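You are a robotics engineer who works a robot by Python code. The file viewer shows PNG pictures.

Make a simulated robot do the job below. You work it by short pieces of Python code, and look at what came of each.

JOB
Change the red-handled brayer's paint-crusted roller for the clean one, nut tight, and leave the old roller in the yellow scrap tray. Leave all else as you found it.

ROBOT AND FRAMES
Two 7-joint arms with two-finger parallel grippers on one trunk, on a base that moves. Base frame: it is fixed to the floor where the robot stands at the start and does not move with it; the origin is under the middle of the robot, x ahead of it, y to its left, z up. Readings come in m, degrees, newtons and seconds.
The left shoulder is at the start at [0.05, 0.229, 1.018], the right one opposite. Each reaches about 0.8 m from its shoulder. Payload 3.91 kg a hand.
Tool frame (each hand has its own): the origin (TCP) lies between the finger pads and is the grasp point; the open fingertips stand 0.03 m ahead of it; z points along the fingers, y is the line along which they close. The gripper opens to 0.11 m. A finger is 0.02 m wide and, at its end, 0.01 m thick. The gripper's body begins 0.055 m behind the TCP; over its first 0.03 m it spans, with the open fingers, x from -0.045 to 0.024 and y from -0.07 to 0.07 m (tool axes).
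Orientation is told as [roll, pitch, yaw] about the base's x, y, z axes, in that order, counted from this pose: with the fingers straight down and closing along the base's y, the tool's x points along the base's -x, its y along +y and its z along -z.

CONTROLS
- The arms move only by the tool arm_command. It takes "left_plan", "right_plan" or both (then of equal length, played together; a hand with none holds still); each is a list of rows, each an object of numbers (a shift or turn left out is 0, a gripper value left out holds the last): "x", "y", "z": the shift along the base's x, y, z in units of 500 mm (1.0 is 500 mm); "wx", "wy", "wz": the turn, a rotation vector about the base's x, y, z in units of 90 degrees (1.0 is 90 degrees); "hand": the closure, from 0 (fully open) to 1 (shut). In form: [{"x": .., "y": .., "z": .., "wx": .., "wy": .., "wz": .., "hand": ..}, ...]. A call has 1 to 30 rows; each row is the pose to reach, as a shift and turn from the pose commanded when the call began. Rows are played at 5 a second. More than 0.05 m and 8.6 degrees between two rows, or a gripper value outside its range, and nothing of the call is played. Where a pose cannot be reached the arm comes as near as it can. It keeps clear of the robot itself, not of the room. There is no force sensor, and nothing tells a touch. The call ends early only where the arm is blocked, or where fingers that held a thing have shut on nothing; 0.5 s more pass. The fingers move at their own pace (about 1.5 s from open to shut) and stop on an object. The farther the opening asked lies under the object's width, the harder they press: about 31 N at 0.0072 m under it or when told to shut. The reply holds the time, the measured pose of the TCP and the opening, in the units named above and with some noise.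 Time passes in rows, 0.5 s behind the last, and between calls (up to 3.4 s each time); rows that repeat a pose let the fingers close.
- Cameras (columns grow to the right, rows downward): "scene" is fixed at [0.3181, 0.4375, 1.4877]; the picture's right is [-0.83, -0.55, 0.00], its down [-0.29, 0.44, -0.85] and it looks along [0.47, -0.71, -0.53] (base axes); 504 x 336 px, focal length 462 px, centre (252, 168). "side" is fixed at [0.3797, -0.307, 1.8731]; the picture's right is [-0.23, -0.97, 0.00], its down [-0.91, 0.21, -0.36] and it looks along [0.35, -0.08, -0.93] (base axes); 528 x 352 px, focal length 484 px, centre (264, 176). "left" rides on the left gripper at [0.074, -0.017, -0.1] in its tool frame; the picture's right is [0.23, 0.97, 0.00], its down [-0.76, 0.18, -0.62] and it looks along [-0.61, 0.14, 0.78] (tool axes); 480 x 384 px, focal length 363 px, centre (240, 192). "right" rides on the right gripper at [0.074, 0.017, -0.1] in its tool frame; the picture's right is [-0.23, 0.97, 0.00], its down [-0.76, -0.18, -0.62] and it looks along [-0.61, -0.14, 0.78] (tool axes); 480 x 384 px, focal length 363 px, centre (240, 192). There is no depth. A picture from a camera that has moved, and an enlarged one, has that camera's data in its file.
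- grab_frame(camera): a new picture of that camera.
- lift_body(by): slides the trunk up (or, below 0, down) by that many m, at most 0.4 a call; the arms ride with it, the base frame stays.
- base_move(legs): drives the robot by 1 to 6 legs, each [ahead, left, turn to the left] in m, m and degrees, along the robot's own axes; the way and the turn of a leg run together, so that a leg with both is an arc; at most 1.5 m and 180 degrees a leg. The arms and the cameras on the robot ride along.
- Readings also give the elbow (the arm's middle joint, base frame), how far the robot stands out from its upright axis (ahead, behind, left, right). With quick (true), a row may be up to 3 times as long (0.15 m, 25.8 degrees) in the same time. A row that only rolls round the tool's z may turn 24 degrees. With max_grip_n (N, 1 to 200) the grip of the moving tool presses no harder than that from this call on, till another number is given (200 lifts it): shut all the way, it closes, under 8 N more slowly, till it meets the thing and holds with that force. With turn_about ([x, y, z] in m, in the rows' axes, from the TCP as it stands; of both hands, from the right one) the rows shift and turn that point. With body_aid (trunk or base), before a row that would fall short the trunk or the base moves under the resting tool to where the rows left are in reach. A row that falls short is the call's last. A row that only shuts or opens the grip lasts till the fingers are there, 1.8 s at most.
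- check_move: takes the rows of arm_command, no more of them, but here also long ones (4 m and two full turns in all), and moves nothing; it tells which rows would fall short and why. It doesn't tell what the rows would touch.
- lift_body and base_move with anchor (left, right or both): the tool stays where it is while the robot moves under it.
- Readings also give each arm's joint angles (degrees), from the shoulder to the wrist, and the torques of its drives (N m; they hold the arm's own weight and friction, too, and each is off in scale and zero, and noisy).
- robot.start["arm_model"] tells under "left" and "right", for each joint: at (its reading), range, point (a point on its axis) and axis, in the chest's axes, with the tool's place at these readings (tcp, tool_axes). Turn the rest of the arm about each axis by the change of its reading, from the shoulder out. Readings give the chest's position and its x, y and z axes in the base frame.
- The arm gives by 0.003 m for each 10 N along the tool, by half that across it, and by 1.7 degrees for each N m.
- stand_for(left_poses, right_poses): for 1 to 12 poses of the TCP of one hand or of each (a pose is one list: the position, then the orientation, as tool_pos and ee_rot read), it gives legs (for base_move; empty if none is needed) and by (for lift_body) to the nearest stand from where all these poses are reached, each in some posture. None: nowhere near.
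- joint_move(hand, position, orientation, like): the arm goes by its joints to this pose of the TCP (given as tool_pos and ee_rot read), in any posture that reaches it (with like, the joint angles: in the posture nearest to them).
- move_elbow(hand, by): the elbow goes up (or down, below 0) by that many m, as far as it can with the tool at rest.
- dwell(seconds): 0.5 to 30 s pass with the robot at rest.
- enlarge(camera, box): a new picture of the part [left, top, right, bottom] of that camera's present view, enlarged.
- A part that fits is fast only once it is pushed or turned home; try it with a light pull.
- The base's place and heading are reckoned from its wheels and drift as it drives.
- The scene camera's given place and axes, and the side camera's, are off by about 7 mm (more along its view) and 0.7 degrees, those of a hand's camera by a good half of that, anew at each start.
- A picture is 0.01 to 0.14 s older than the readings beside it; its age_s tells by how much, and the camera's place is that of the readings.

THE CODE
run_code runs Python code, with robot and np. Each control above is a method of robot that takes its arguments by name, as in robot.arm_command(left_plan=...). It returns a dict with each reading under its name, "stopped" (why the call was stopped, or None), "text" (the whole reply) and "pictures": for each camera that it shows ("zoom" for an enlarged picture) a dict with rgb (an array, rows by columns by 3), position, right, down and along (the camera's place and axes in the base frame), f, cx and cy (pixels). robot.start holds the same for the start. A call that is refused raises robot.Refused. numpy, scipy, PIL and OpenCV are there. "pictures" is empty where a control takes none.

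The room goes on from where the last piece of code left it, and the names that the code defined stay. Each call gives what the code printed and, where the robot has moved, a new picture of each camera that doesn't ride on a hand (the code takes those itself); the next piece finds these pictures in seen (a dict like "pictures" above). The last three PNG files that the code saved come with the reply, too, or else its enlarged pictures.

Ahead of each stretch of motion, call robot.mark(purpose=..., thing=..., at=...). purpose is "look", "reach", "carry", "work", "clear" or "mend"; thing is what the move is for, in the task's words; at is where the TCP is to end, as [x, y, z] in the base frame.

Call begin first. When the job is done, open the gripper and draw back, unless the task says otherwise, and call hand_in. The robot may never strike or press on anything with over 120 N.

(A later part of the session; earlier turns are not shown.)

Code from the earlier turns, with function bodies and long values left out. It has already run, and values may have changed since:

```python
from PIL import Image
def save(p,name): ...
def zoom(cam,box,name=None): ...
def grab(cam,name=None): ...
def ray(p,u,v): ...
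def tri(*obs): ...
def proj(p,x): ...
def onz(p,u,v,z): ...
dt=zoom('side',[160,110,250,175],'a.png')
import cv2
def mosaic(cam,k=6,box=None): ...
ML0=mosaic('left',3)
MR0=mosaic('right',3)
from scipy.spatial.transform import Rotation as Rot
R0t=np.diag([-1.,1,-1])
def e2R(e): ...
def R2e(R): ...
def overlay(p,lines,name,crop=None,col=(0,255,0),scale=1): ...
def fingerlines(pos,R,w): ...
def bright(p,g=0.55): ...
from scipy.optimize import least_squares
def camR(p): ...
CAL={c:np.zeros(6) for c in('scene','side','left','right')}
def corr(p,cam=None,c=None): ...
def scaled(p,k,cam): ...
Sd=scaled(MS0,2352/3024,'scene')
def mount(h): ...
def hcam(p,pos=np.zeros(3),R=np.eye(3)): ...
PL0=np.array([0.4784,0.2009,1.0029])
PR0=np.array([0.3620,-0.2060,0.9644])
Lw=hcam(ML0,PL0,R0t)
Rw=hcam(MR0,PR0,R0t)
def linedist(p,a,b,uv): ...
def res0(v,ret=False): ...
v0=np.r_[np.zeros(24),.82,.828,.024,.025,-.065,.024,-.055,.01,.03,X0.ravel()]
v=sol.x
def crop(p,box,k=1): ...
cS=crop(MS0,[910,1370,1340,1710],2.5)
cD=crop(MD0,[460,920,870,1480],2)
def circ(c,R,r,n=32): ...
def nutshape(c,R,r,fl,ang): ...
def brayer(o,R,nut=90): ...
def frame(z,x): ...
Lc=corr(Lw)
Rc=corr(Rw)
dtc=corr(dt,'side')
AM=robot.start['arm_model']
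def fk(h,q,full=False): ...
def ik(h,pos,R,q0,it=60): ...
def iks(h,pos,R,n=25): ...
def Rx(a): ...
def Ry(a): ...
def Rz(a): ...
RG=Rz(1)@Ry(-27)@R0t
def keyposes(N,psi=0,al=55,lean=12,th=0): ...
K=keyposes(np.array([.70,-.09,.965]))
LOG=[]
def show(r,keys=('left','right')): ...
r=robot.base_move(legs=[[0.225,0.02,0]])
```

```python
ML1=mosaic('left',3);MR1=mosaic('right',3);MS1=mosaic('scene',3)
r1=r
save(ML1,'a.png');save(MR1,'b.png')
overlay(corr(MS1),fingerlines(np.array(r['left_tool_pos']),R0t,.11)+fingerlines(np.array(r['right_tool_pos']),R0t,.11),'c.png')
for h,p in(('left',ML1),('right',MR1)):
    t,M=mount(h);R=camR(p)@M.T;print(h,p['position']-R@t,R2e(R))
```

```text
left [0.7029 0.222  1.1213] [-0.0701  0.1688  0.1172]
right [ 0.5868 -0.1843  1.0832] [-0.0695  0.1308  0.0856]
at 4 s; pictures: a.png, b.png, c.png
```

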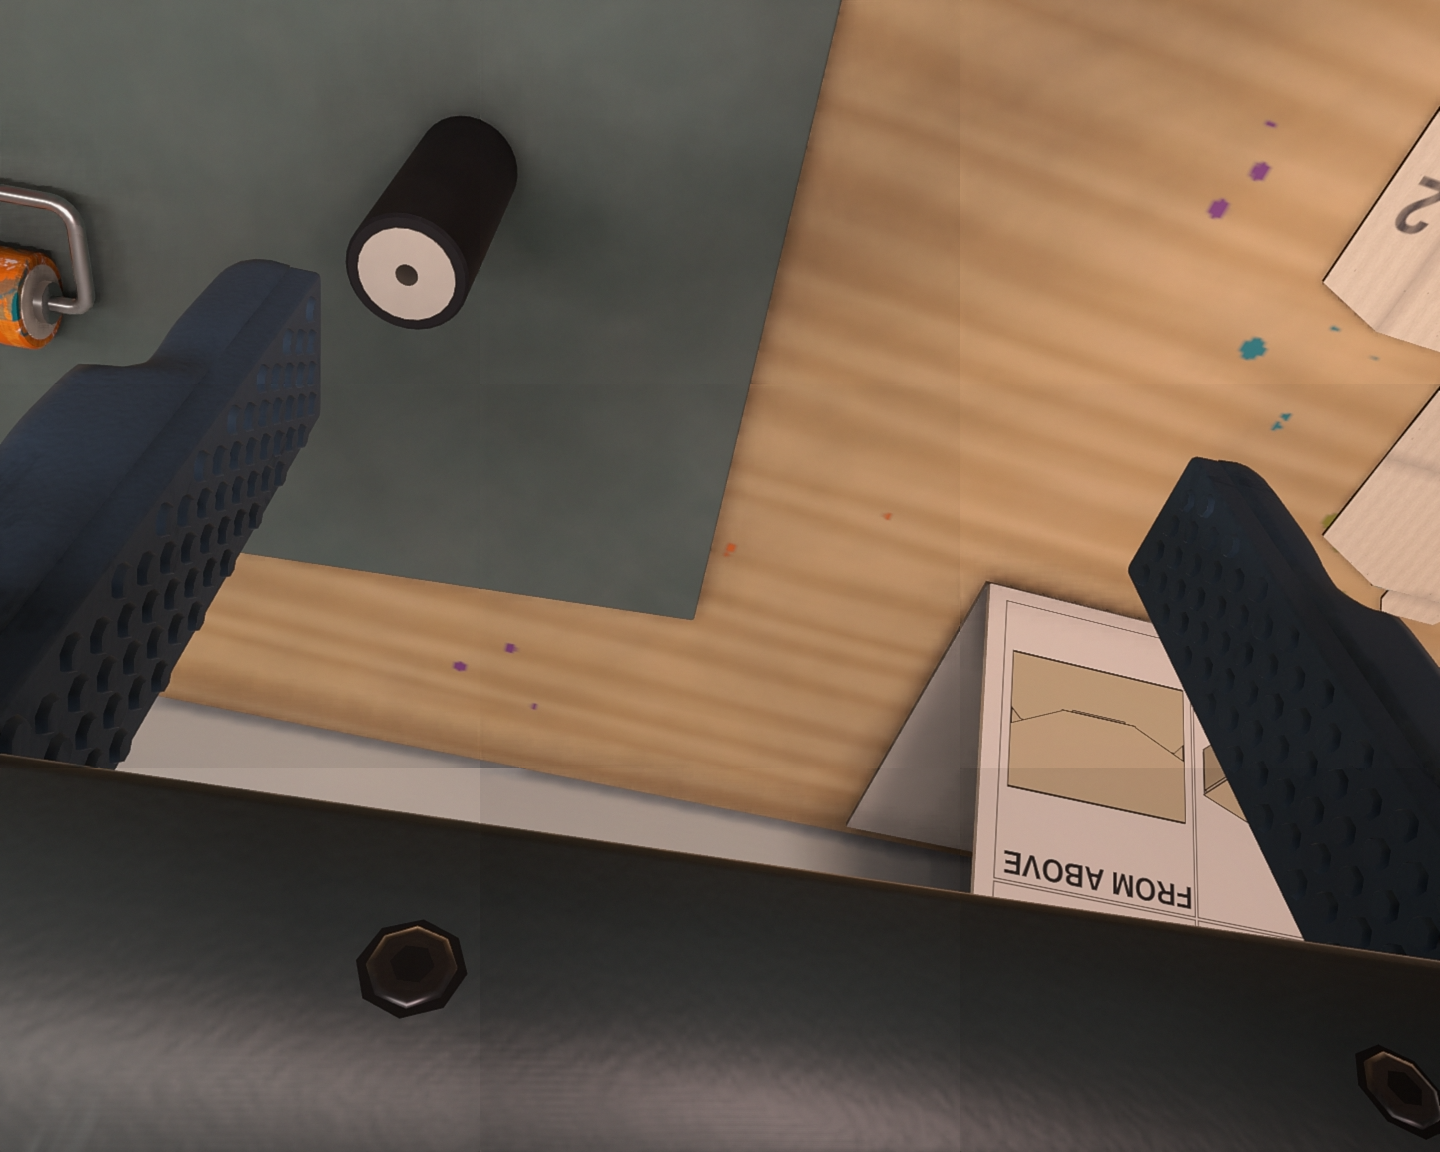

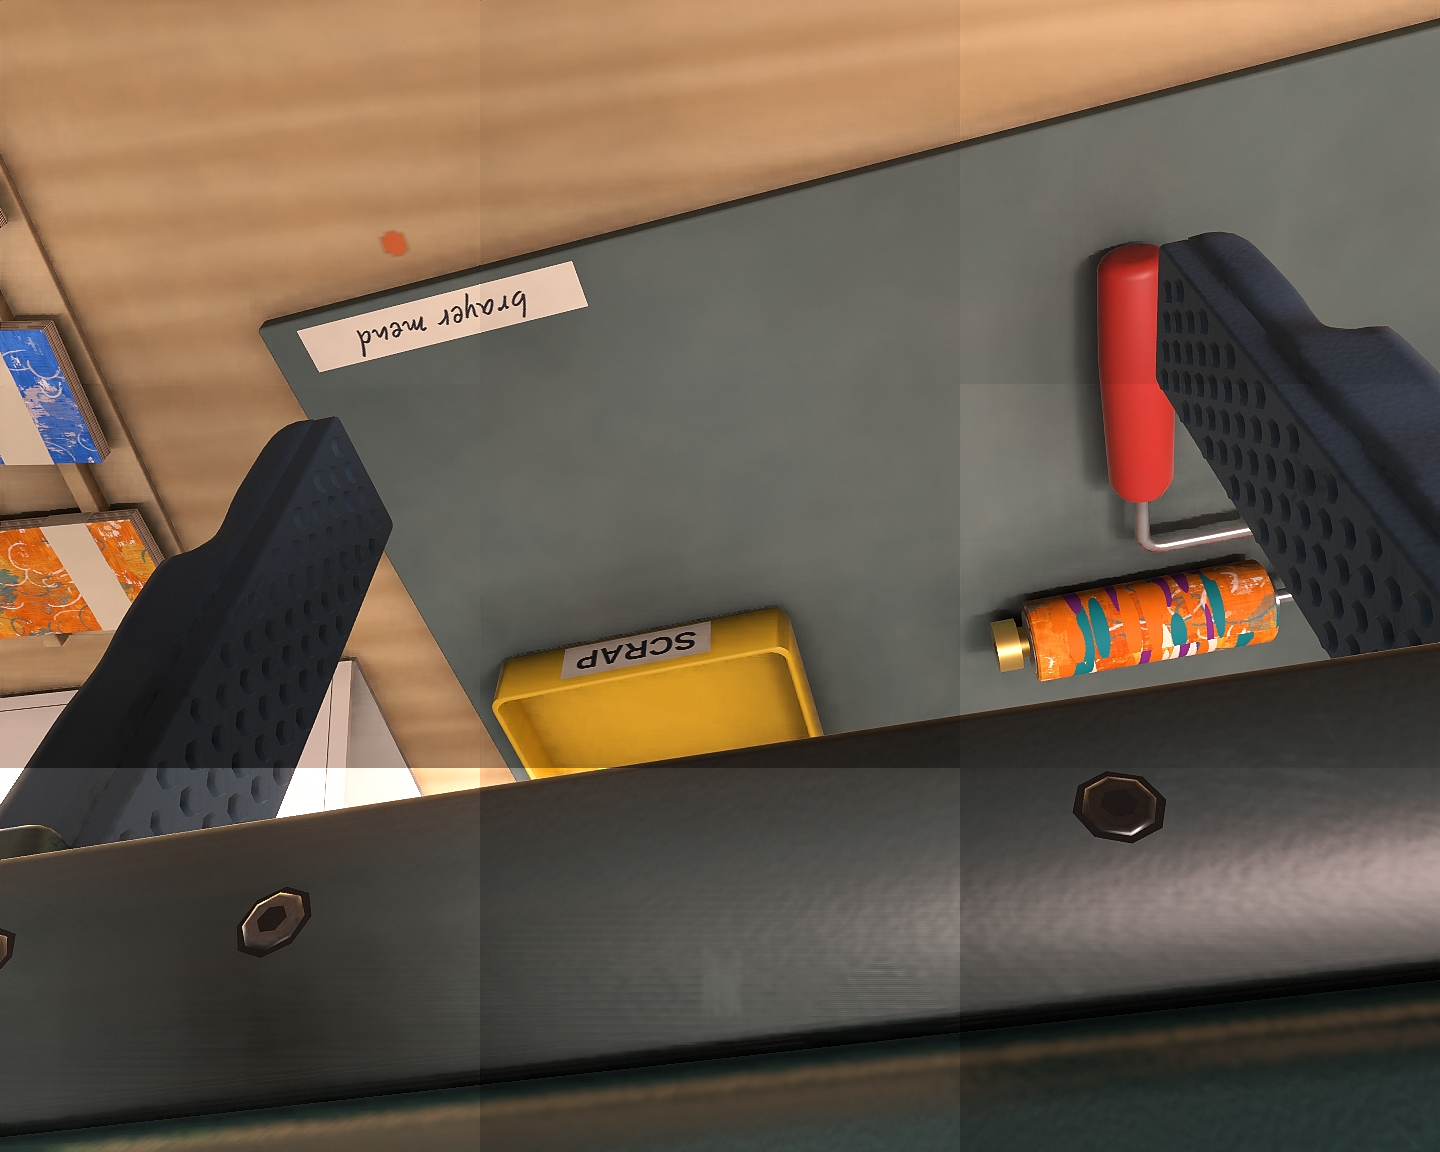

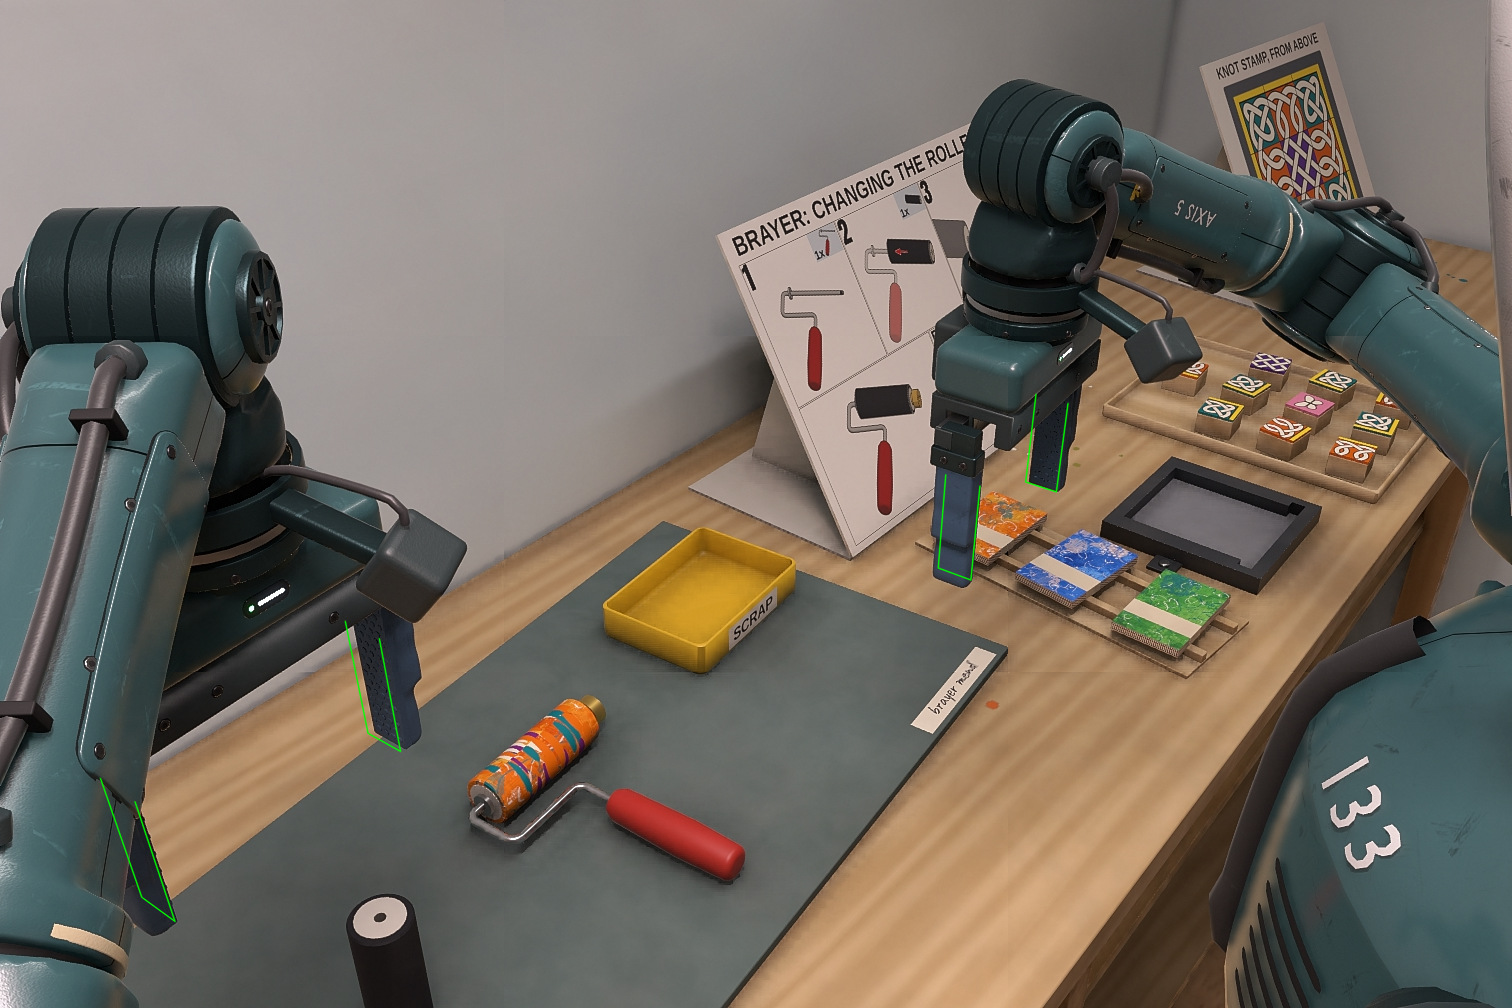

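```python
PL1=np.array([.7033,.2220,1.1216]);RL1=e2R([-.07,.13,.1]);PR1=np.array([.5866,-.1845,1.0834]);RR1=e2R([-.03,.06,.09])
L1o={0:(460,666),1:(510,648),17:(406.5,274.5)}
R1o={2:(394,243),9:(260,329),10:(319,373),11:(297,331),12:(572,261),13:(588,305)}
L01=[((1260,171),(1135,809)),((1218,208),(1101,831)),((1253,348),(1141,912)),((1271,124),(1143,781))]
n0=len(v0)
def res1(v):
    global Lw,Rw,PR0
    e=v[n0:];dR=Rz(np.degrees(e[2]));dt_=np.array([e[0],e[1],0])
    PR0=dR@np.array([0.3620,-0.2060,0.9644])+dt_
    Lw=hcam(ML0,dR@PL0+dt_,dR@e2R([-.05,.05,0]));Rw=hcam(MR0,PR0,dR@R0t)
    o=list(res0(v[:n0]))+list(e[:3]/[.003,.003,.003])+list(e[3:9]/.0005)+list(e[9:15]/.001)
    c=v[:24].reshape(4,6);X=v[33:n0].reshape(-1,3);zt=v[24];fw,ft=v[31:33]
    pl=PL1+e[3:6];pr=PR1+e[6:9]
    L=corr(hcam(ML1,pl,Rot.from_rotvec(e[9:12]).as_matrix()@RL1),c=c[2]);R=corr(hcam(MR1,pr,Rot.from_rotvec(e[12:15]).as_matrix()@RR1),c=c[3]);S=corr(MS1,c=c[0]);L0_=corr(Lw,c=c[2])
    for i,uv in L1o.items():o+=list((proj(L,X[i])-uv)/1.)
    for i,uv in R1o.items():o+=list((proj(R,X[i])-uv)/1.)
    for a,b in L01:o+=list((proj(L0_,onz(L,*a,zt))-b)/1.5)
    o+=list((proj(corr(Sd,c=c[0]),onz(L,534,706,zt))-(61,1392))/1.5)
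    for P,Rr,uv in((pr,RR1,(1044,487)),(pl,RL1,(387,744))):o+=list((proj(S,P+Rr@[0,-.055,ft])-uv)/2)
    return np.array(o)
sol1=least_squares(res1,np.r_[v,np.zeros(15)],x_scale=.01,loss='soft_l1');v1=sol1.x
sd=np.sqrt(np.diag(np.linalg.inv(sol1.jac.T@sol1.jac)))
print(sol1.cost,v1[:24].reshape(4,6),sd[:24].reshape(4,6),v1[24:33],sd[24:33],v1[n0:],sep='\n');print(np.round(sol1.fun[-50:],1))
for i,c in enumerate(CAL):CAL[c]=v1[6*i:6*i+6].copy()
ZM=v1[25];CLEAN=v1[33:n0].reshape(-1,3)[17];print('clean',CLEAN)
cs=corr(cS);cd=corr(cD);R1c=corr(hcam(MR1,PR1+v1[n0+6:n0+9],Rot.from_rotvec(v1[n0+12:]).as_matrix()@RR1));S1c=corr(MS1)
print('wire',tri((cs,760,560),(cd,457,530),(R1c,1142,504)));print('end',tri((S1c,735,864),(cd,546,1050),(R1c,1136,262)))
Bo=onz(cd,741,123,ZM+.018);BR=frame([np.sin(np.radians(1.1)),-1,0],[1,0,.04]);print(Bo)
overlay(R1c,brayer(Bo,BR),'a.png',crop=[950,200,1400,720],scale=1.5);overlay(cd,brayer(Bo,BR),'b.png',scale=.6)
```

```text
22.538060946016248
[[-0.0042 -0.002  -0.0002 -0.0046 -0.0215 -0.0093]
 [-0.0025 -0.      0.0132 -0.0005  0.0066 -0.0018]
 [-0.0051 -0.0029  0.0102  0.0063 -0.0047  0.0035]
 [-0.0023  0.0015  0.0004 -0.0071 -0.001  -0.0061]]
[[0.0018 0.0018 0.0023 0.002  0.0021 0.0019]
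 [0.0032 0.0037 0.003  0.0037 0.0027 0.0017]
 [0.0003 0.0005 0.0005 0.0029 0.0021 0.0014]
 [0.0002 0.0005 0.0005 0.0029 0.0018 0.0014]]
[ 0.799   0.8075  0.0234  0.0248 -0.063   0.0226 -0.0542  0.0096  0.0298]
[0.0017 0.0017 0.0005 0.0002 0.0007 0.0012 0.0011 0.0001 0.0005]
[ 0.0021  0.0001  0.0006  0.      0.0001  0.     -0.0001 -0.0001 -0.
  0.     -0.0004  0.0001 -0.0002  0.0001 -0.0002]
[ 0.   0.8 -0.2  0.7  0.   0.2  0.1  0.2  0.1 -0.2 -0.2 -0.   0.  -0.4
  0.1 -0.2  0.1 -0.2  0.   0.1  0.3  0.1 -0.5 -0.3  0.2  0.3 -0.4  0.3
 -0.  -0.7 -0.1 -0.1 -0.1  0.   0.1 -0.   0.6 -0.3 -0.5 -0.6 -0.1  0.2
 -0.1  0.3  0.3  0.2  0.1 -0.3  0.5 -1. ]
clean [0.7793 0.1393 0.9075]
wire (array([ 0.7962, -0.0626,  0.8245]), [0.0009, 0.0017, 0.001])
end (array([ 0.6934, -0.0656,  0.8209]), [0.0002, 0.0008, 0.0009])
[ 0.8642 -0.1261  0.8255]
at 4 s; pictures: a.png, b.png
```

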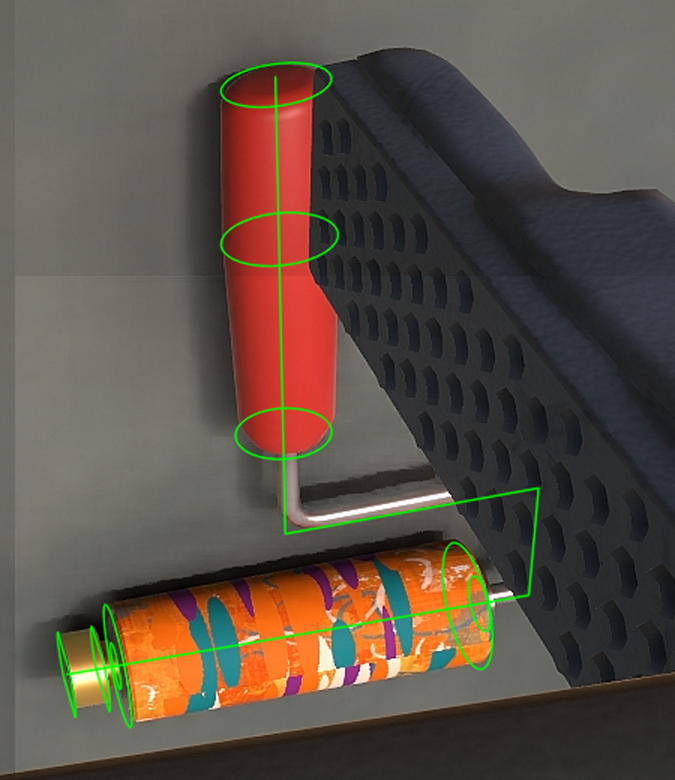

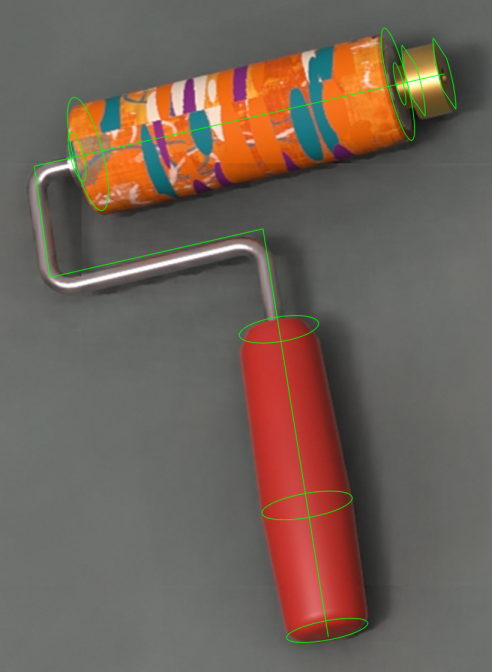

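```python
from scipy.interpolate import PchipInterpolator
CMD={'left':[PL1.copy(),RL1.copy(),0.],'right':[PR1.copy(),RR1.copy(),0.]}
def clos(w): return float(np.clip(1-w/.11,0,1))
def mkrow(h,p,R,g=None):
    p0,R0_,_=CMD[h];d=(np.array(p)-p0)/.5;w=Rot.from_matrix(R@R0_.T).as_rotvec()/(np.pi/2)
    row=dict(zip(('x','y','z','wx','wy','wz'),map(float,np.r_[d,w])))
    if g is not None: row['hand']=float(np.clip(g,0,1))
    return row
def curve(h,wps,start=None):
    """smooth curve through waypoints (pos,R,closure or None); dense samples"""
    W=[tuple(start or CMD[h])]
    for w in wps: W.append((np.array(w[0],float),W[-1][1] if w[1] is None else w[1],W[-1][2] if len(w)<3 or w[2] is None else w[2]))
    Q=[Rot.from_matrix(w[1]).as_quat() for w in W]
    for i in range(1,len(Q)):
        if Q[i]@Q[i-1]<0:Q[i]=-Q[i]
    T=[0]
    for a,b in zip(W,W[1:]):T.append(T[-1]+max(np.linalg.norm(b[0]-a[0])/.045,np.degrees(Rot.from_matrix(b[1]@a[1].T).magnitude())/8,1e-3))
    f=PchipInterpolator(T,np.array([np.r_[w[0],q,w[2]] for w,q in zip(W,Q)]))
    return f(np.linspace(0,T[-1],600))
def cost(Y,v,om):
    R=Rot.from_quat(Y[:,3:7])
    return np.r_[0,np.cumsum(np.maximum(np.maximum(np.linalg.norm(np.diff(Y[:,:3],axis=0),axis=1)/v,np.degrees((R[1:]*R[:-1].inv()).magnitude())/om),1e-9))]
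def sample(Y,c,n):
    w=np.ones(n)
    if n>=3:w[0]=w[-1]=.5
    s=np.cumsum(w)/w.sum()*c[-1]
    Z=np.array([np.interp(s,c,Y[:,k]) for k in range(8)]).T
    return [(z[:3],Rot.from_quat(z[3:7]).as_matrix(),z[7]) for z in Z]
def plan(v=.04,om=8.2,n=None,**hw):
    Y={h:curve(h,w) for h,w in hw.items()};C={h:cost(Y[h],v,om) for h in Y}
    m=max(c[-1] for c in C.values());n=n or (int(np.ceil(m))+1 if m>1 else 2)
    return {h:sample(Y[h],C[h],n) for h in Y}
def torows(P,a=0,b=30):
    out={}
    for h,l in P.items():
        ch=any(abs(x[2]-CMD[h][2])>1e-6 for x in l[a:b])
        out[h+'_plan']=[mkrow(h,p,R,g if ch else None) for p,R,g in l[a:b]]
    return out
def check(P):
    n=len(next(iter(P.values())))
    if n>30:
        idx=np.round(np.linspace(0,n-1,30)).astype(int);P={h:[l[i] for i in idx] for h,l in P.items()}
    print(n,'rows;',robot.check_move(**torows(P))['text'])
def play(P,quiet=False,**kw):
    global r
    n=len(next(iter(P.values())))
    for a in range(0,n,30):
        r=robot.arm_command(**torows(P,a,a+30),**kw)
        for h,l in P.items():CMD[h]=list(l[min(a+30,n)-1])
        err={h:np.array(r[h+'_tool_pos'])-CMD[h][0] for h in CMD}
        if r['stopped'] or max(np.linalg.norm(e) for e in err.values())>.006:
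            print(r['text']);raise RuntimeError('stopped or off: %s %s'%(r['stopped'],err))
    if quiet: LOG.append({k:v for k,v in r.items() if k!='pictures'})
    else:
        show(r)
        for h in CMD:print('  err',h,np.round(err[h]*1000,1),np.round(np.degrees(Rot.from_matrix(e2R(r[h+'_ee_rot'])@CMD[h][1].T).as_rotvec()),2))
    return r
RG=Rz(1.4)@Ry(-27)@R0t;PG=np.array([.763,-.0635,.8403])
P=plan(left=[(PG-RG[:,2]*.055,RG,clos(.052))]);check(P)
robot.mark(purpose='reach',thing="red-handled brayer",at=PG.tolist())
r=play(P);print(list(r['pictures']))
def hview(h,k=3,box=None):
    p=mosaic(h,k,box);t,M=mount(h);R=camR(p)@M.T
    p['tool']=(p['position']-R@t,R);p['cmd']=(CMD[h][0].copy(),CMD[h][1].copy());p['read']=(np.array(r[h+'_tool_pos']),e2R(r[h+'_ee_rot']))
    return p
def wcam(p,src='cmd'): return corr(hcam(p,*p[src])) if p['cam'] in CMD else corr(p)
ML2=hview('left');print(ML2['tool'][0]-CMD['left'][0])
overlay(wcam(ML2),brayer(Bo,BR)+fingerlines(*ML2['cmd'],r['left_gripper_width']),'a.png',crop=[0,0,1440,960])
```

```text
11 rows; every row is in reach
t 6.6 stopped None chest [0.2244, 0.0213, 1.1347]
  left [0.7355, -0.0635, 0.8911] [0.2, -27.1, 1.5] w 0.052 q [85.2, -1.6, -97.9, 78.7, 59.4, -79.1, 87.0] tq [18.29, -0.08, 6.39, 0.57, -0.38, 0.12, -0.13]
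  right [0.5867, -0.1845, 1.0839] [0.0, 0.0, 0.1] w 0.1103 q [89.1, 50.4, -60.4, 119.4, -75.4, 115.2, -107.8] tq [9.45, 0.51, 6.47, -1.1, 0.07, -0.17, 0.05]
  err left [-2.5  0.6  1.8] [ 0.18 -0.1   0.19]
  err right [0.1 0.  0.5] [ 0.03 -0.06  0.01]
[]
[-0.0033  0.0001  0.0025]
at 7 s; pictures: scene, side, a.png
```

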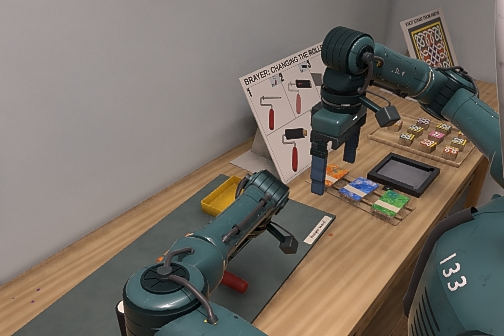

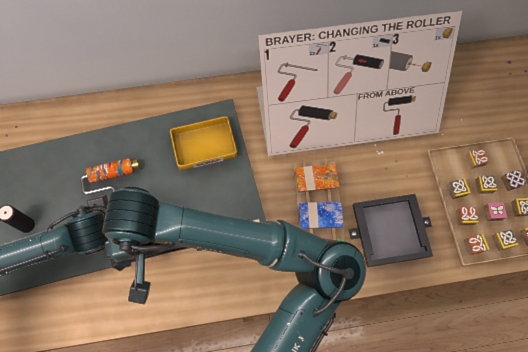

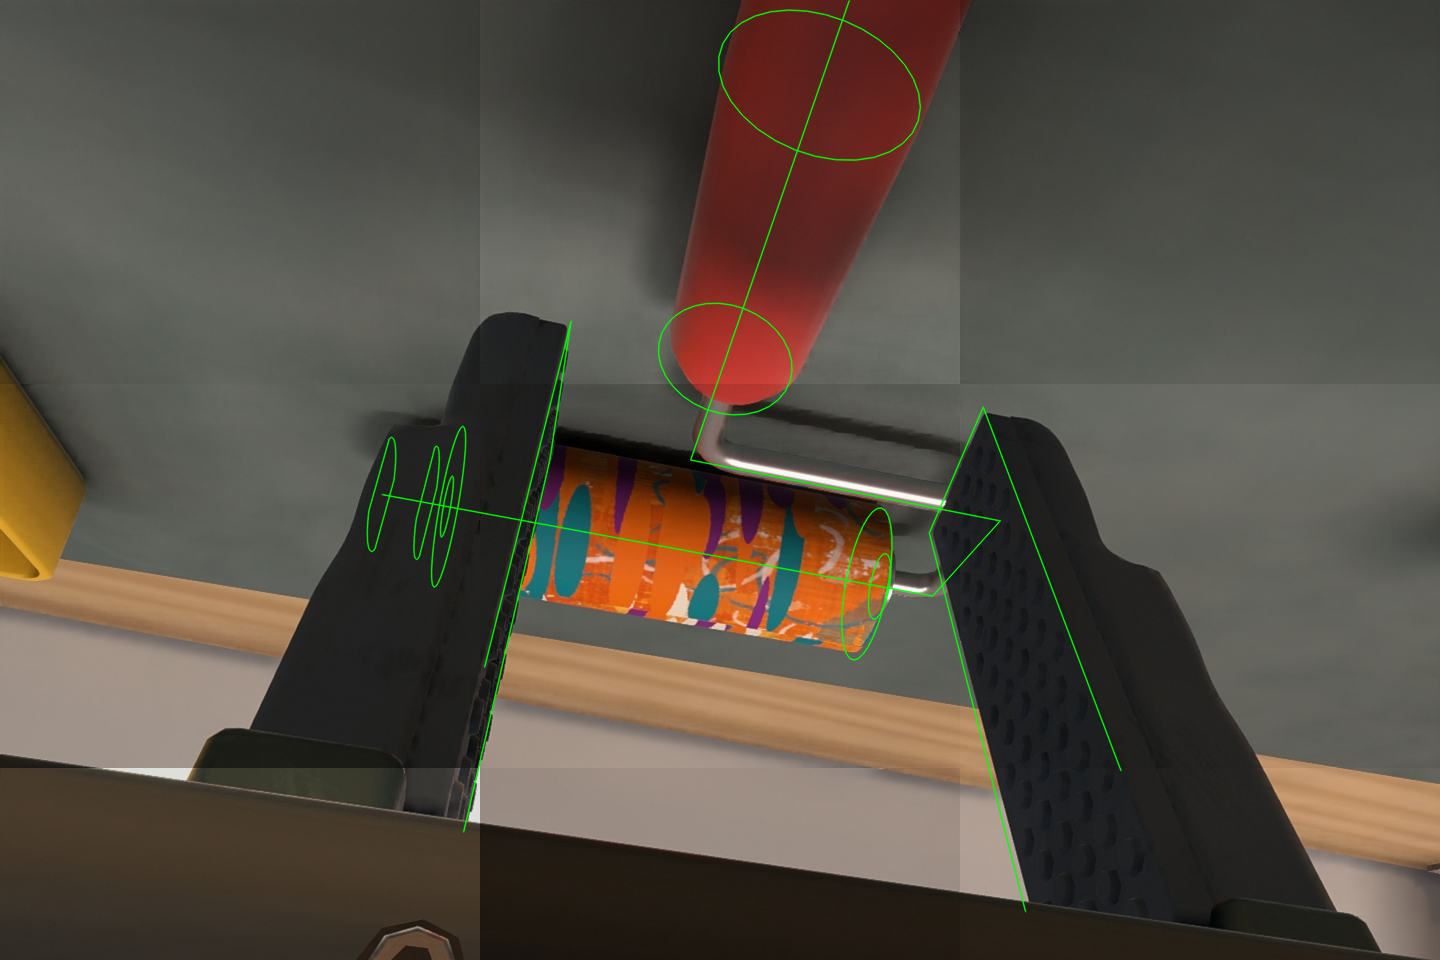

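```python
def fkw(h,r): 
    p,R=fk(h,r[h+'_joint angles']);C=np.array(r['chest axes']).T;return C@p+r['chest position'],C@R
print(fkw('left',r)[0],R2e(fkw('left',r)[1]))
RG=Rz(1.7)@Ry(-27)@R0t;PG=np.array([.7645,-.0621,.8392])
r=play(plan(left=[(PG,RG)],v=.02))
ML3=hview('left');print(ML3['tool'][0]-CMD['left'][0],fkw('left',r)[0])
overlay(bright(wcam(ML3,'tool'),.7),brayer(Bo,BR),'a.png',crop=[200,100,1300,900])
```

```text
[ 0.7358 -0.0641  0.8912] [  0.2174 -27.0741   1.4611]
t 7.9 stopped None chest [0.2264, 0.0219, 1.1366]
  left [0.764, -0.0615, 0.8405] [0.1, -27.1, 1.4] w 0.052 q [80.4, -3.9, -101.3, 68.6, 57.1, -71.7, 83.1] tq [19.0, -0.78, 5.5, 0.32, -0.38, 0.19, -0.05]
  right [0.5866, -0.1846, 1.0837] [0.0, 0.0, 0.1] w 0.1103 q [88.9, 50.5, -60.5, 119.6, -75.6, 115.1, -107.9] tq [9.79, 0.04, 6.5, -1.19, 0.11, -0.11, 0.09]
  err left [-0.5  0.6  1.3] [ 0.09 -0.1  -0.25]
  err right [ 0.  -0.1  0.3] [ 0.03 -0.06  0.01]
[-0.0012 -0.0002  0.0018] [ 0.7652 -0.0611  0.8414]
at 8 s; pictures: scene, side, a.png
```

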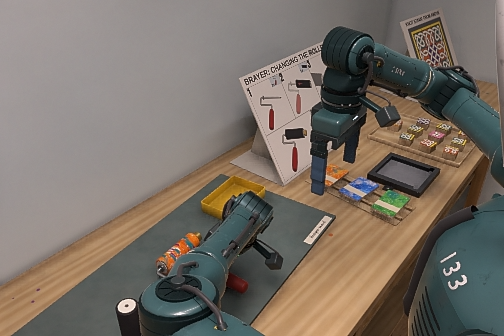

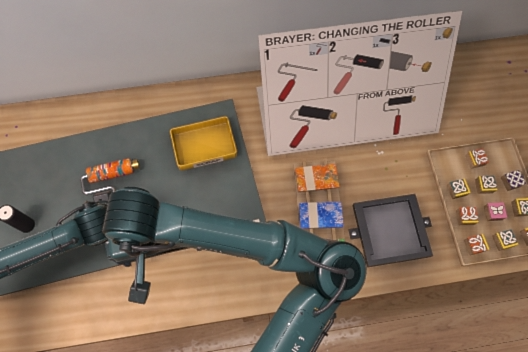

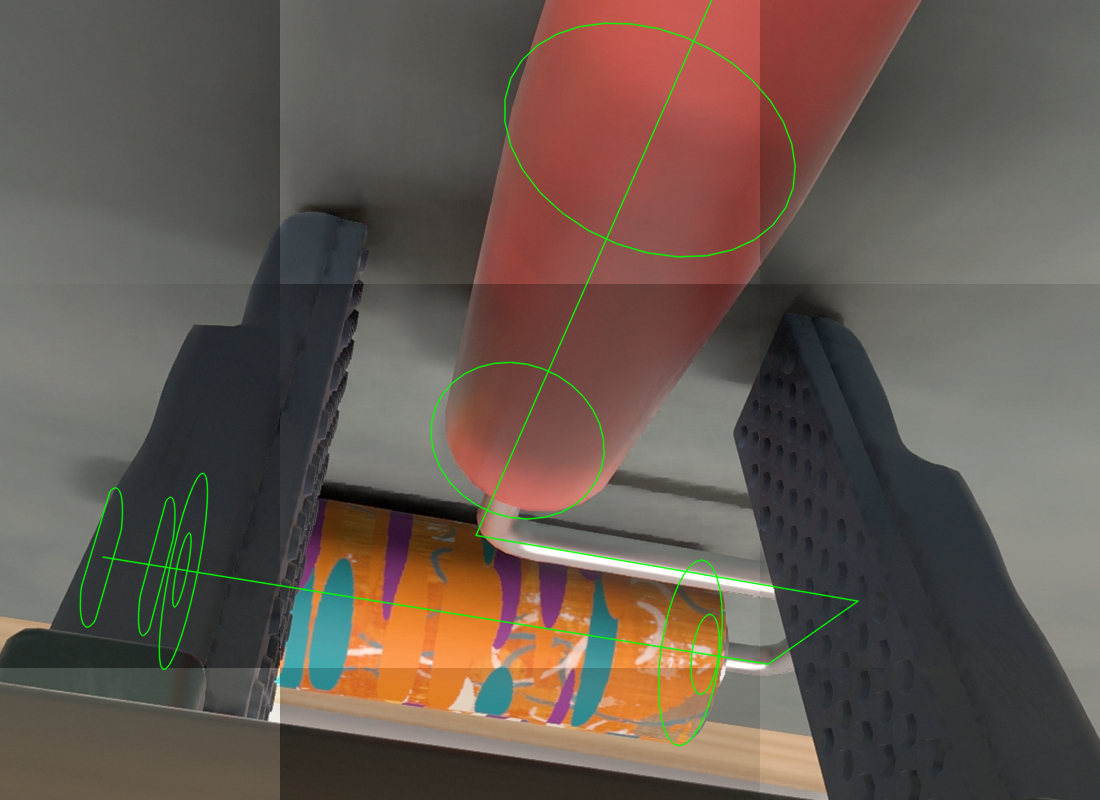

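```python
def grip(h,g,**kw):
    global r
    r=robot.arm_command(**{h+'_plan':[{'hand':float(g)}]},**kw);CMD[h][2]=g
    print('grip',h,r[h+'_gripper_width'],'t',r['t'],r['stopped'],'err',np.round((np.array(r[h+'_tool_pos'])-CMD[h][0])*1000,1));return r
grip('left',1)
robot.mark(purpose='carry',thing='red-handled brayer',at=[0.605,-0.068,0.906])
r=play(plan(left=[(PG+[-.012,0,.035],RG)],v=.018))
ML4=hview('left')
overlay(bright(corr(hcam(ML4,*ML3['tool'])),.7),brayer(Bo,BR),'a.png',crop=[200,100,1300,900])
```

```text
grip left 0.024 t 8.6 None err [-0.4  0.7  0.9]
t 9.7 stopped None chest [0.2266, 0.0218, 1.1366]
  left [0.7523, -0.0627, 0.8755] [0.0, -26.8, 1.4] w 0.024 q [83.4, -2.1, -98.6, 74.4, 58.7, -76.3, 84.4] tq [20.58, -0.88, 6.72, 0.12, -0.53, 0.03, -0.16]
  right [0.5868, -0.1847, 1.0838] [0.0, 0.0, 0.1] w 0.1103 q [88.9, 50.5, -60.4, 119.6, -75.6, 115.1, -107.9] tq [9.71, 0.01, 6.63, -1.13, 0.07, -0.12, 0.07]
  err left [-0.2 -0.6  1.3] [-0.01  0.2  -0.3 ]
  err right [ 0.2 -0.2  0.4] [ 0.03 -0.06  0.01]
at 10 s; pictures: scene, side, a.png
```

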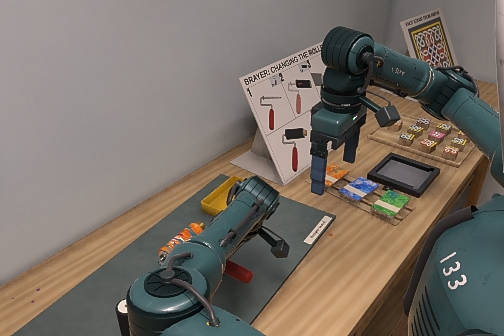

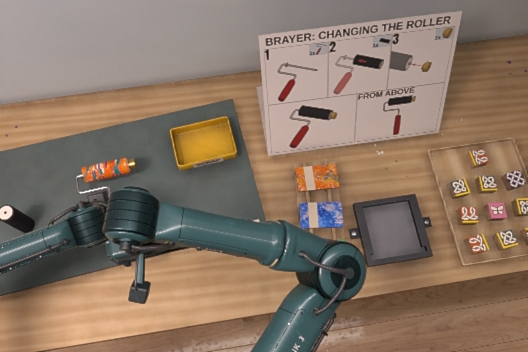

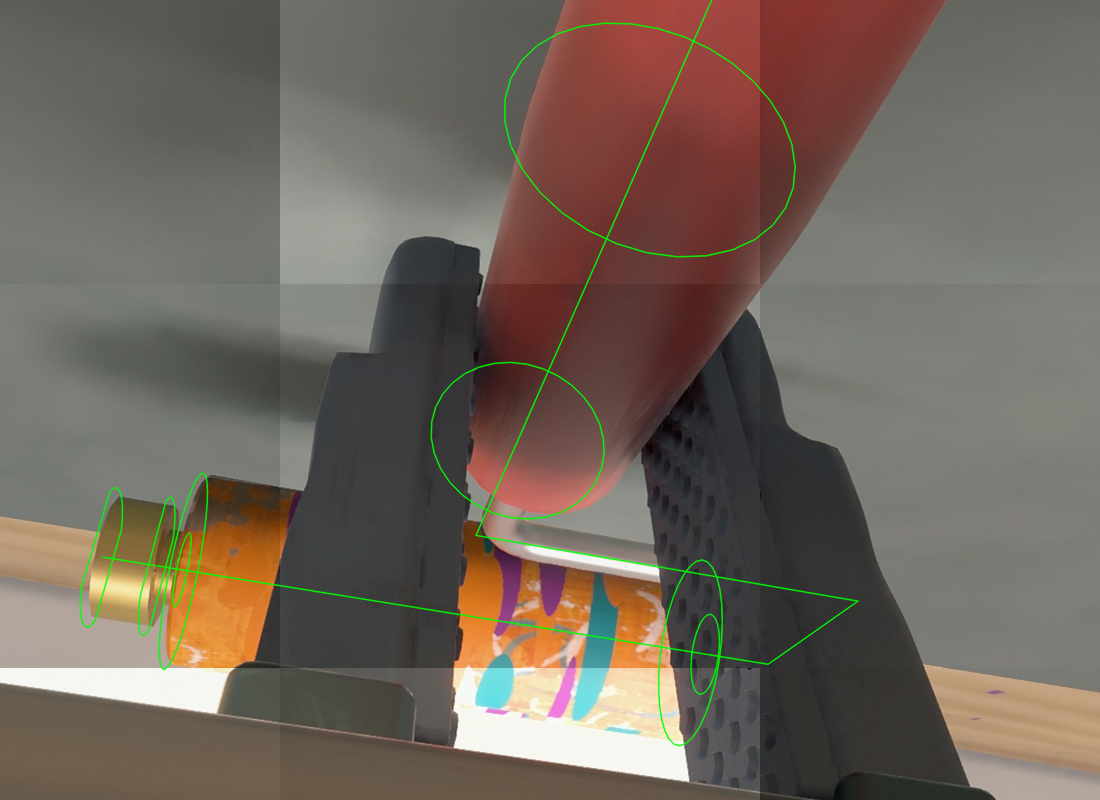

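```python
def zoomat(cam,x,k=6,src='cmd'):
    p=grab(cam);p['cam']=cam;H,W=p['rgb'].shape[:2]
    def tag(q):
        q['cam']=cam
        if cam in CMD:
            t,M=mount(cam);R=camR(q)@M.T
            q['tool']=(q['position']-R@t,R);q['cmd']=(CMD[cam][0].copy(),CMD[cam][1].copy());q['read']=(np.array(r[cam+'_tool_pos']),e2R(r[cam+'_ee_rot']))
        return q
    u,v=proj(wcam(tag(p),src),x);w,h=W/k,H/k
    x0=float(np.clip(round(u-w/2),0,W-w));y0=float(np.clip(round(v-h/2),0,H-h))
    return tag(zoom(cam,[x0,y0,x0+w,y0+h]))
def draw(p,lines=(),col=(0,255,0)):
    im=p['rgb'].copy()
    for l in lines:
        pts=np.array([proj(p,x) for x in l])
        if len(pts)==1: cv2.circle(im,tuple(int(a) for a in np.round((pts[0]-.5)*16)),40,col,1,cv2.LINE_AA,4)
        else: cv2.polylines(im,[np.round((pts-.5)*16).astype(np.int32)],False,col,1,cv2.LINE_AA,4)
    return im
def strip(ims,name):
    H=max(i.shape[0] for i in ims)
    Image.fromarray(np.hstack([np.pad(i,((0,H-i.shape[0]),(0,0),(0,0))) for i in ims])).save(name)
n_=Bo+[-.012,.002,.035]
Z=[zoomat(c,n_) for c in('left','right','side')]
strip([bright(z,.8)['rgb'] for z in Z],'a.png')
```

```text
at 10 s; pictures: a.png
```

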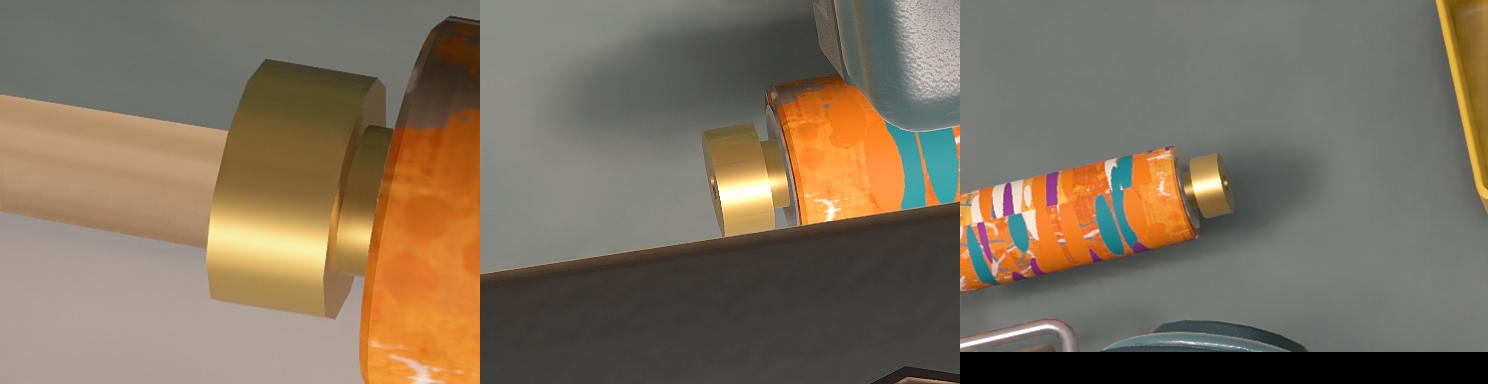

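```python
pt,Rt3=ML3['tool']
Bt_o=Rt3.T@(Bo+[0,.0017,0]-pt);Bt_R=Rt3.T@BR;print(Bt_o,Bt_R)
N=np.array([.70,-.10,.972]);PSI=-8
RH=Rz(PSI)@Bt_R.T;PH=N-RH@Bt_o;print(PH,R2e(RH))
def slerp(A,B,t):return Rot.from_rotvec(Rot.from_matrix(B@A.T).as_rotvec()*t).as_matrix()@A
P=plan(left=[([.675,-.065,.905],slerp(RG,RH,.3)),(PH,RH)],right=[([.62,-.165,1.09],Rz(-45)@R0t,clos(.07)),(N+[0,0,.085],Rz(-98)@R0t,clos(.05))])
check(P)
robot.mark(purpose='carry',thing='red-handled brayer',at=PH.tolist())
r=play(P)
Z=[zoomat(c,N) for c in('left','right','scene')]
strip([bright(z,.8)['rgb'] for z in Z],'a.png')
```

```text
[-0.0816 -0.0647  0.0586] [[-0.9093 -0.4162  0.0045]
 [-0.0057  0.0015 -1.    ]
 [ 0.4162 -0.9093 -0.0037]]
[ 0.6047 -0.067   0.9079] [-89.7862   0.26    16.5944]
13 rows; every row is in reach
t 13.4 stopped None chest [0.2266, 0.0218, 1.1364]
  left [0.6038, -0.0654, 0.9095] [-89.5, 0.4, 16.6] w 0.024 q [39.2, 32.2, -76.7, 110.7, 24.8, 0.0, 110.9] tq [14.13, -0.63, 6.0, 4.93, -0.04, 1.77, -0.21]
  right [0.7013, -0.1007, 1.0571] [0.0, 0.0, -97.9] w 0.0504 q [106.5, 31.3, -92.6, 91.9, -75.7, 95.5, -21.1] tq [13.14, 0.06, 7.78, -1.34, 0.09, -0.2, 0.12]
  err left [-0.9  1.6  1.6] [0.23 0.22 0.  ]
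  err right [ 1.3 -0.7  0.1] [0.  0.  0.1]
at 13 s; pictures: scene, side, a.png
```

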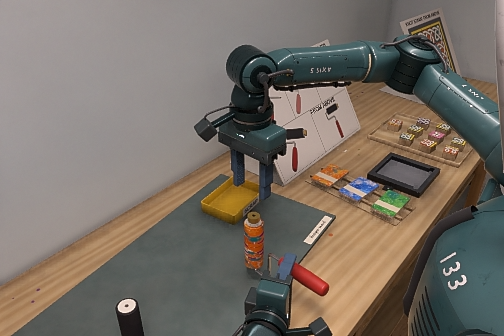

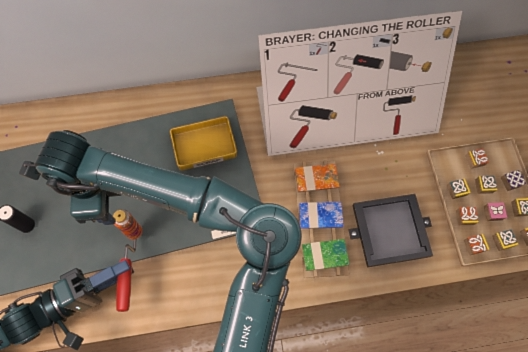

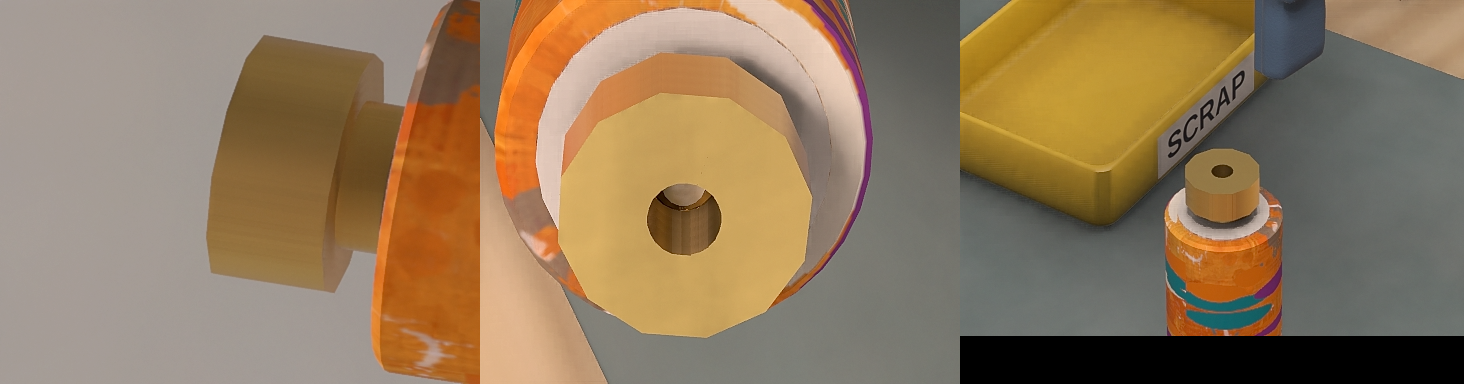

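```python
zl,zr,zs_=Z;zd=zoomat('side',N-[0,0,.04]);zs2=zoomat('scene',N-[0,0,.065],4)
print('right tool',zr['tool'][0],R2e(zr['tool'][1]),fkw('right',r)[0],'left',zl['tool'][0],R2e(zl['tool'][1]),fkw('left',r)[0])
Nn,e=tri((wcam(zr),204,219.5),(wcam(zs_),262,171.5));print(Nn,e)
V=[(181,92),(250,98),(307,140),(332,196),(325,259),(287,311),(226,338),(163,333),(107,299),(78,241),(82,175),(120,120)]
Pv=np.array([onz(wcam(zr),*uv,Nn[2]) for uv in V]);c=Pv.mean(0);print(c,np.linalg.norm(Pv-c,axis=1),np.degrees(np.arctan2(*(Pv-c)[:,1::-1].T))%30)
strip([cv2.resize(z['rgb'],None,fx=2,fy=2,interpolation=cv2.INTER_CUBIC)[:,250:800] for z in(zd,zs2)],'a.png')
ML5=hview('left');MR5=hview('right');strip([ML5['rgb'][480:860,250:1100],MR5['rgb'][0:500,500:1050]],'b.png')
print(zl['cx'],zl['cy'])
for rows in([{'wz':-22/90,'z':-.005/.5}],[{'wz':-22/90,'z':-.0001/.5}],[{'wz':-22/90}]):
    try:print(robot.check_move(right_plan=rows)['text'])
    except Exception as e:print(e)
```

```text
right tool [ 0.7012 -0.1015  1.0559] [  0.0144   0.1938 -97.7405] [ 0.7026 -0.0993  1.0574] left [ 0.6036 -0.0646  0.9096] [-89.5379   0.4582  16.5094] [ 0.6056 -0.0655  0.9099]
[ 0.6966 -0.1005  0.9729] [0.0005, 0.0005]
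[ 0.6964 -0.1009  0.9729] [0.0114 0.0114 0.0113 0.0113 0.0113 0.0114 0.0114 0.0114 0.0116 0.0114
 0.0114 0.0114] [19.3323 19.3529 17.9683 19.9041 20.2061 19.9133 18.8543 19.629  19.4323
 19.3294 18.7166 18.6277]
1056.0 24.0
every row is in reach
every row is in reach
every row is in reach
at 13 s; pictures: scene, side, a.png, b.png
```

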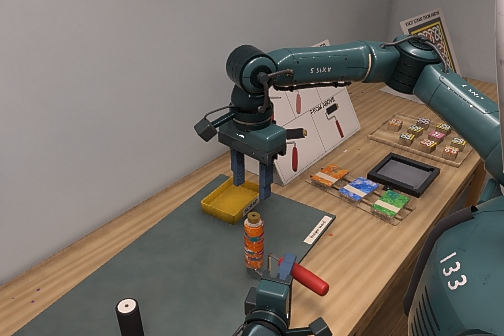

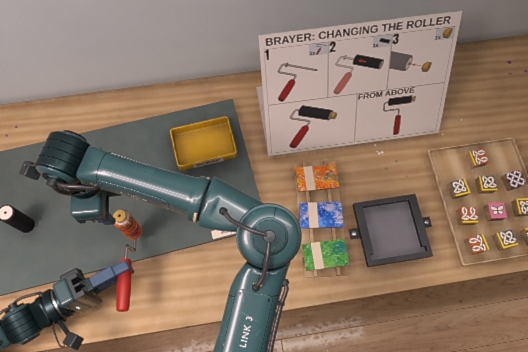

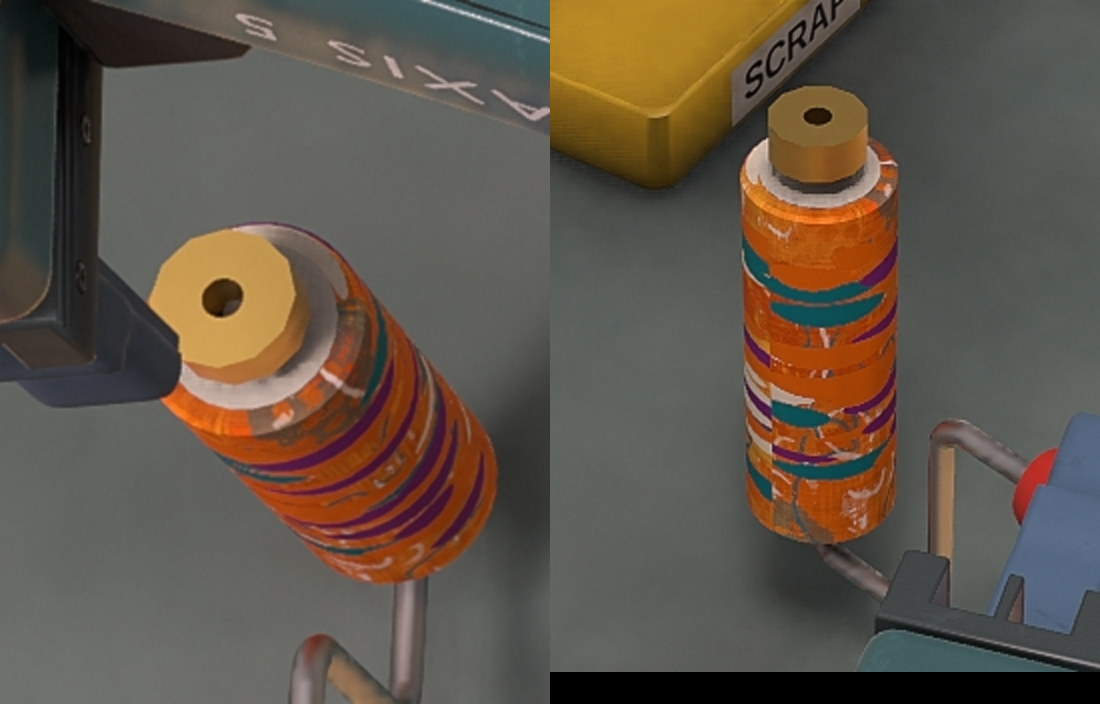

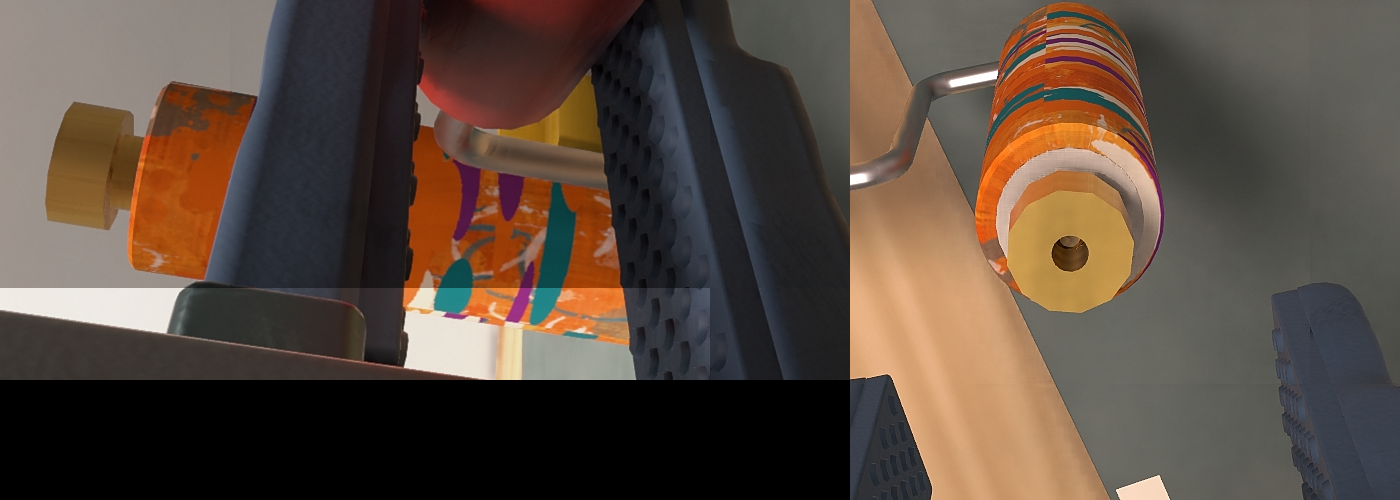

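```python
def cylfit(obs,z0,x0,rad=None):
    def f(v):
        a=np.array([v[2],v[3],1.]);o=[]
        for p,uv in obs:
            c,d=ray(p,*uv);n=np.cross(d,a);n/=np.linalg.norm(n);o.append(abs(n@(np.array([v[0],v[1],z0])-c))-(rad or v[4]))
        return np.array(o)*1000
    s_=least_squares(f,[x0[0],x0[1],0,0,.018],x_scale=.01);return s_.x,np.round(s_.fun,2)
def planen(p,a,b):
    n=np.cross(ray(p,*a)[1],ray(p,*b)[1]);return n/np.linalg.norm(n)
def lean(p,e1,e2):
    n=planen(p,*e1)+planen(p,*e2);n/=np.linalg.norm(n);return n
f1=lambda x,y:((x-300)/2,y/2);f2=lambda x,y:((x+250)/2,y/2);f3=lambda x,y:(x+250,y+480);f4=lambda x,y:(x-350,y)
E=[(wcam(zs2),[f1(741,185),f1(746,505)],[f1(899,185),f1(896,500)]),(wcam(zd),[f2(356,280),f2(487,440)],[f2(175,418),f2(320,555)]),
(wcam(ML5,'read'),[f3(175,82),f3(435,127)],[f3(135,269),f3(628,342)]),(wcam(MR5),[f4(979,180),f4(1001,45)],[f4(1161,185),f4(1133,45)])]
Ns=np.array([lean(*e) for e in E]);print(Ns)
a=np.linalg.lstsq(Ns[:,:2],-Ns[:,2],rcond=None)[0];print('lean deg',np.degrees(a),np.degrees(Ns@np.r_[a,1]))
print(cylfit([(p,uv) for p,a_,b_ in E for uv in a_+b_],.955,Nn))
print(tri((wcam(zr),204,219.5),(wcam(zs_),262,171.5),(wcam(zd),*f2(222.5,298.5))))
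```

```text
[[ 0.8211  0.5708 -0.0011]
 [-0.5307  0.8475  0.0083]
 [ 0.4855  0.8742 -0.0011]
 [ 0.9401 -0.3406 -0.0114]]
lean deg [ 0.4756 -0.3067] [ 0.1506 -0.0377 -0.1009 -0.1007]
(array([ 0.6966, -0.1012,  0.0089, -0.0064,  0.0178]), array([ 0.44,  0.83,  0.02, -0.1 ,  0.34, -0.07, -0.35, -1.07, -0.14,
       -0.04, -0.08, -0.35,  0.6 ,  0.78, -0.41, -0.39]))
(array([ 0.6969, -0.1012,  0.9722]), [0.0007, 0.0006, 0.0005])
at 13 s; pictures: none, as the robot has not moved
```

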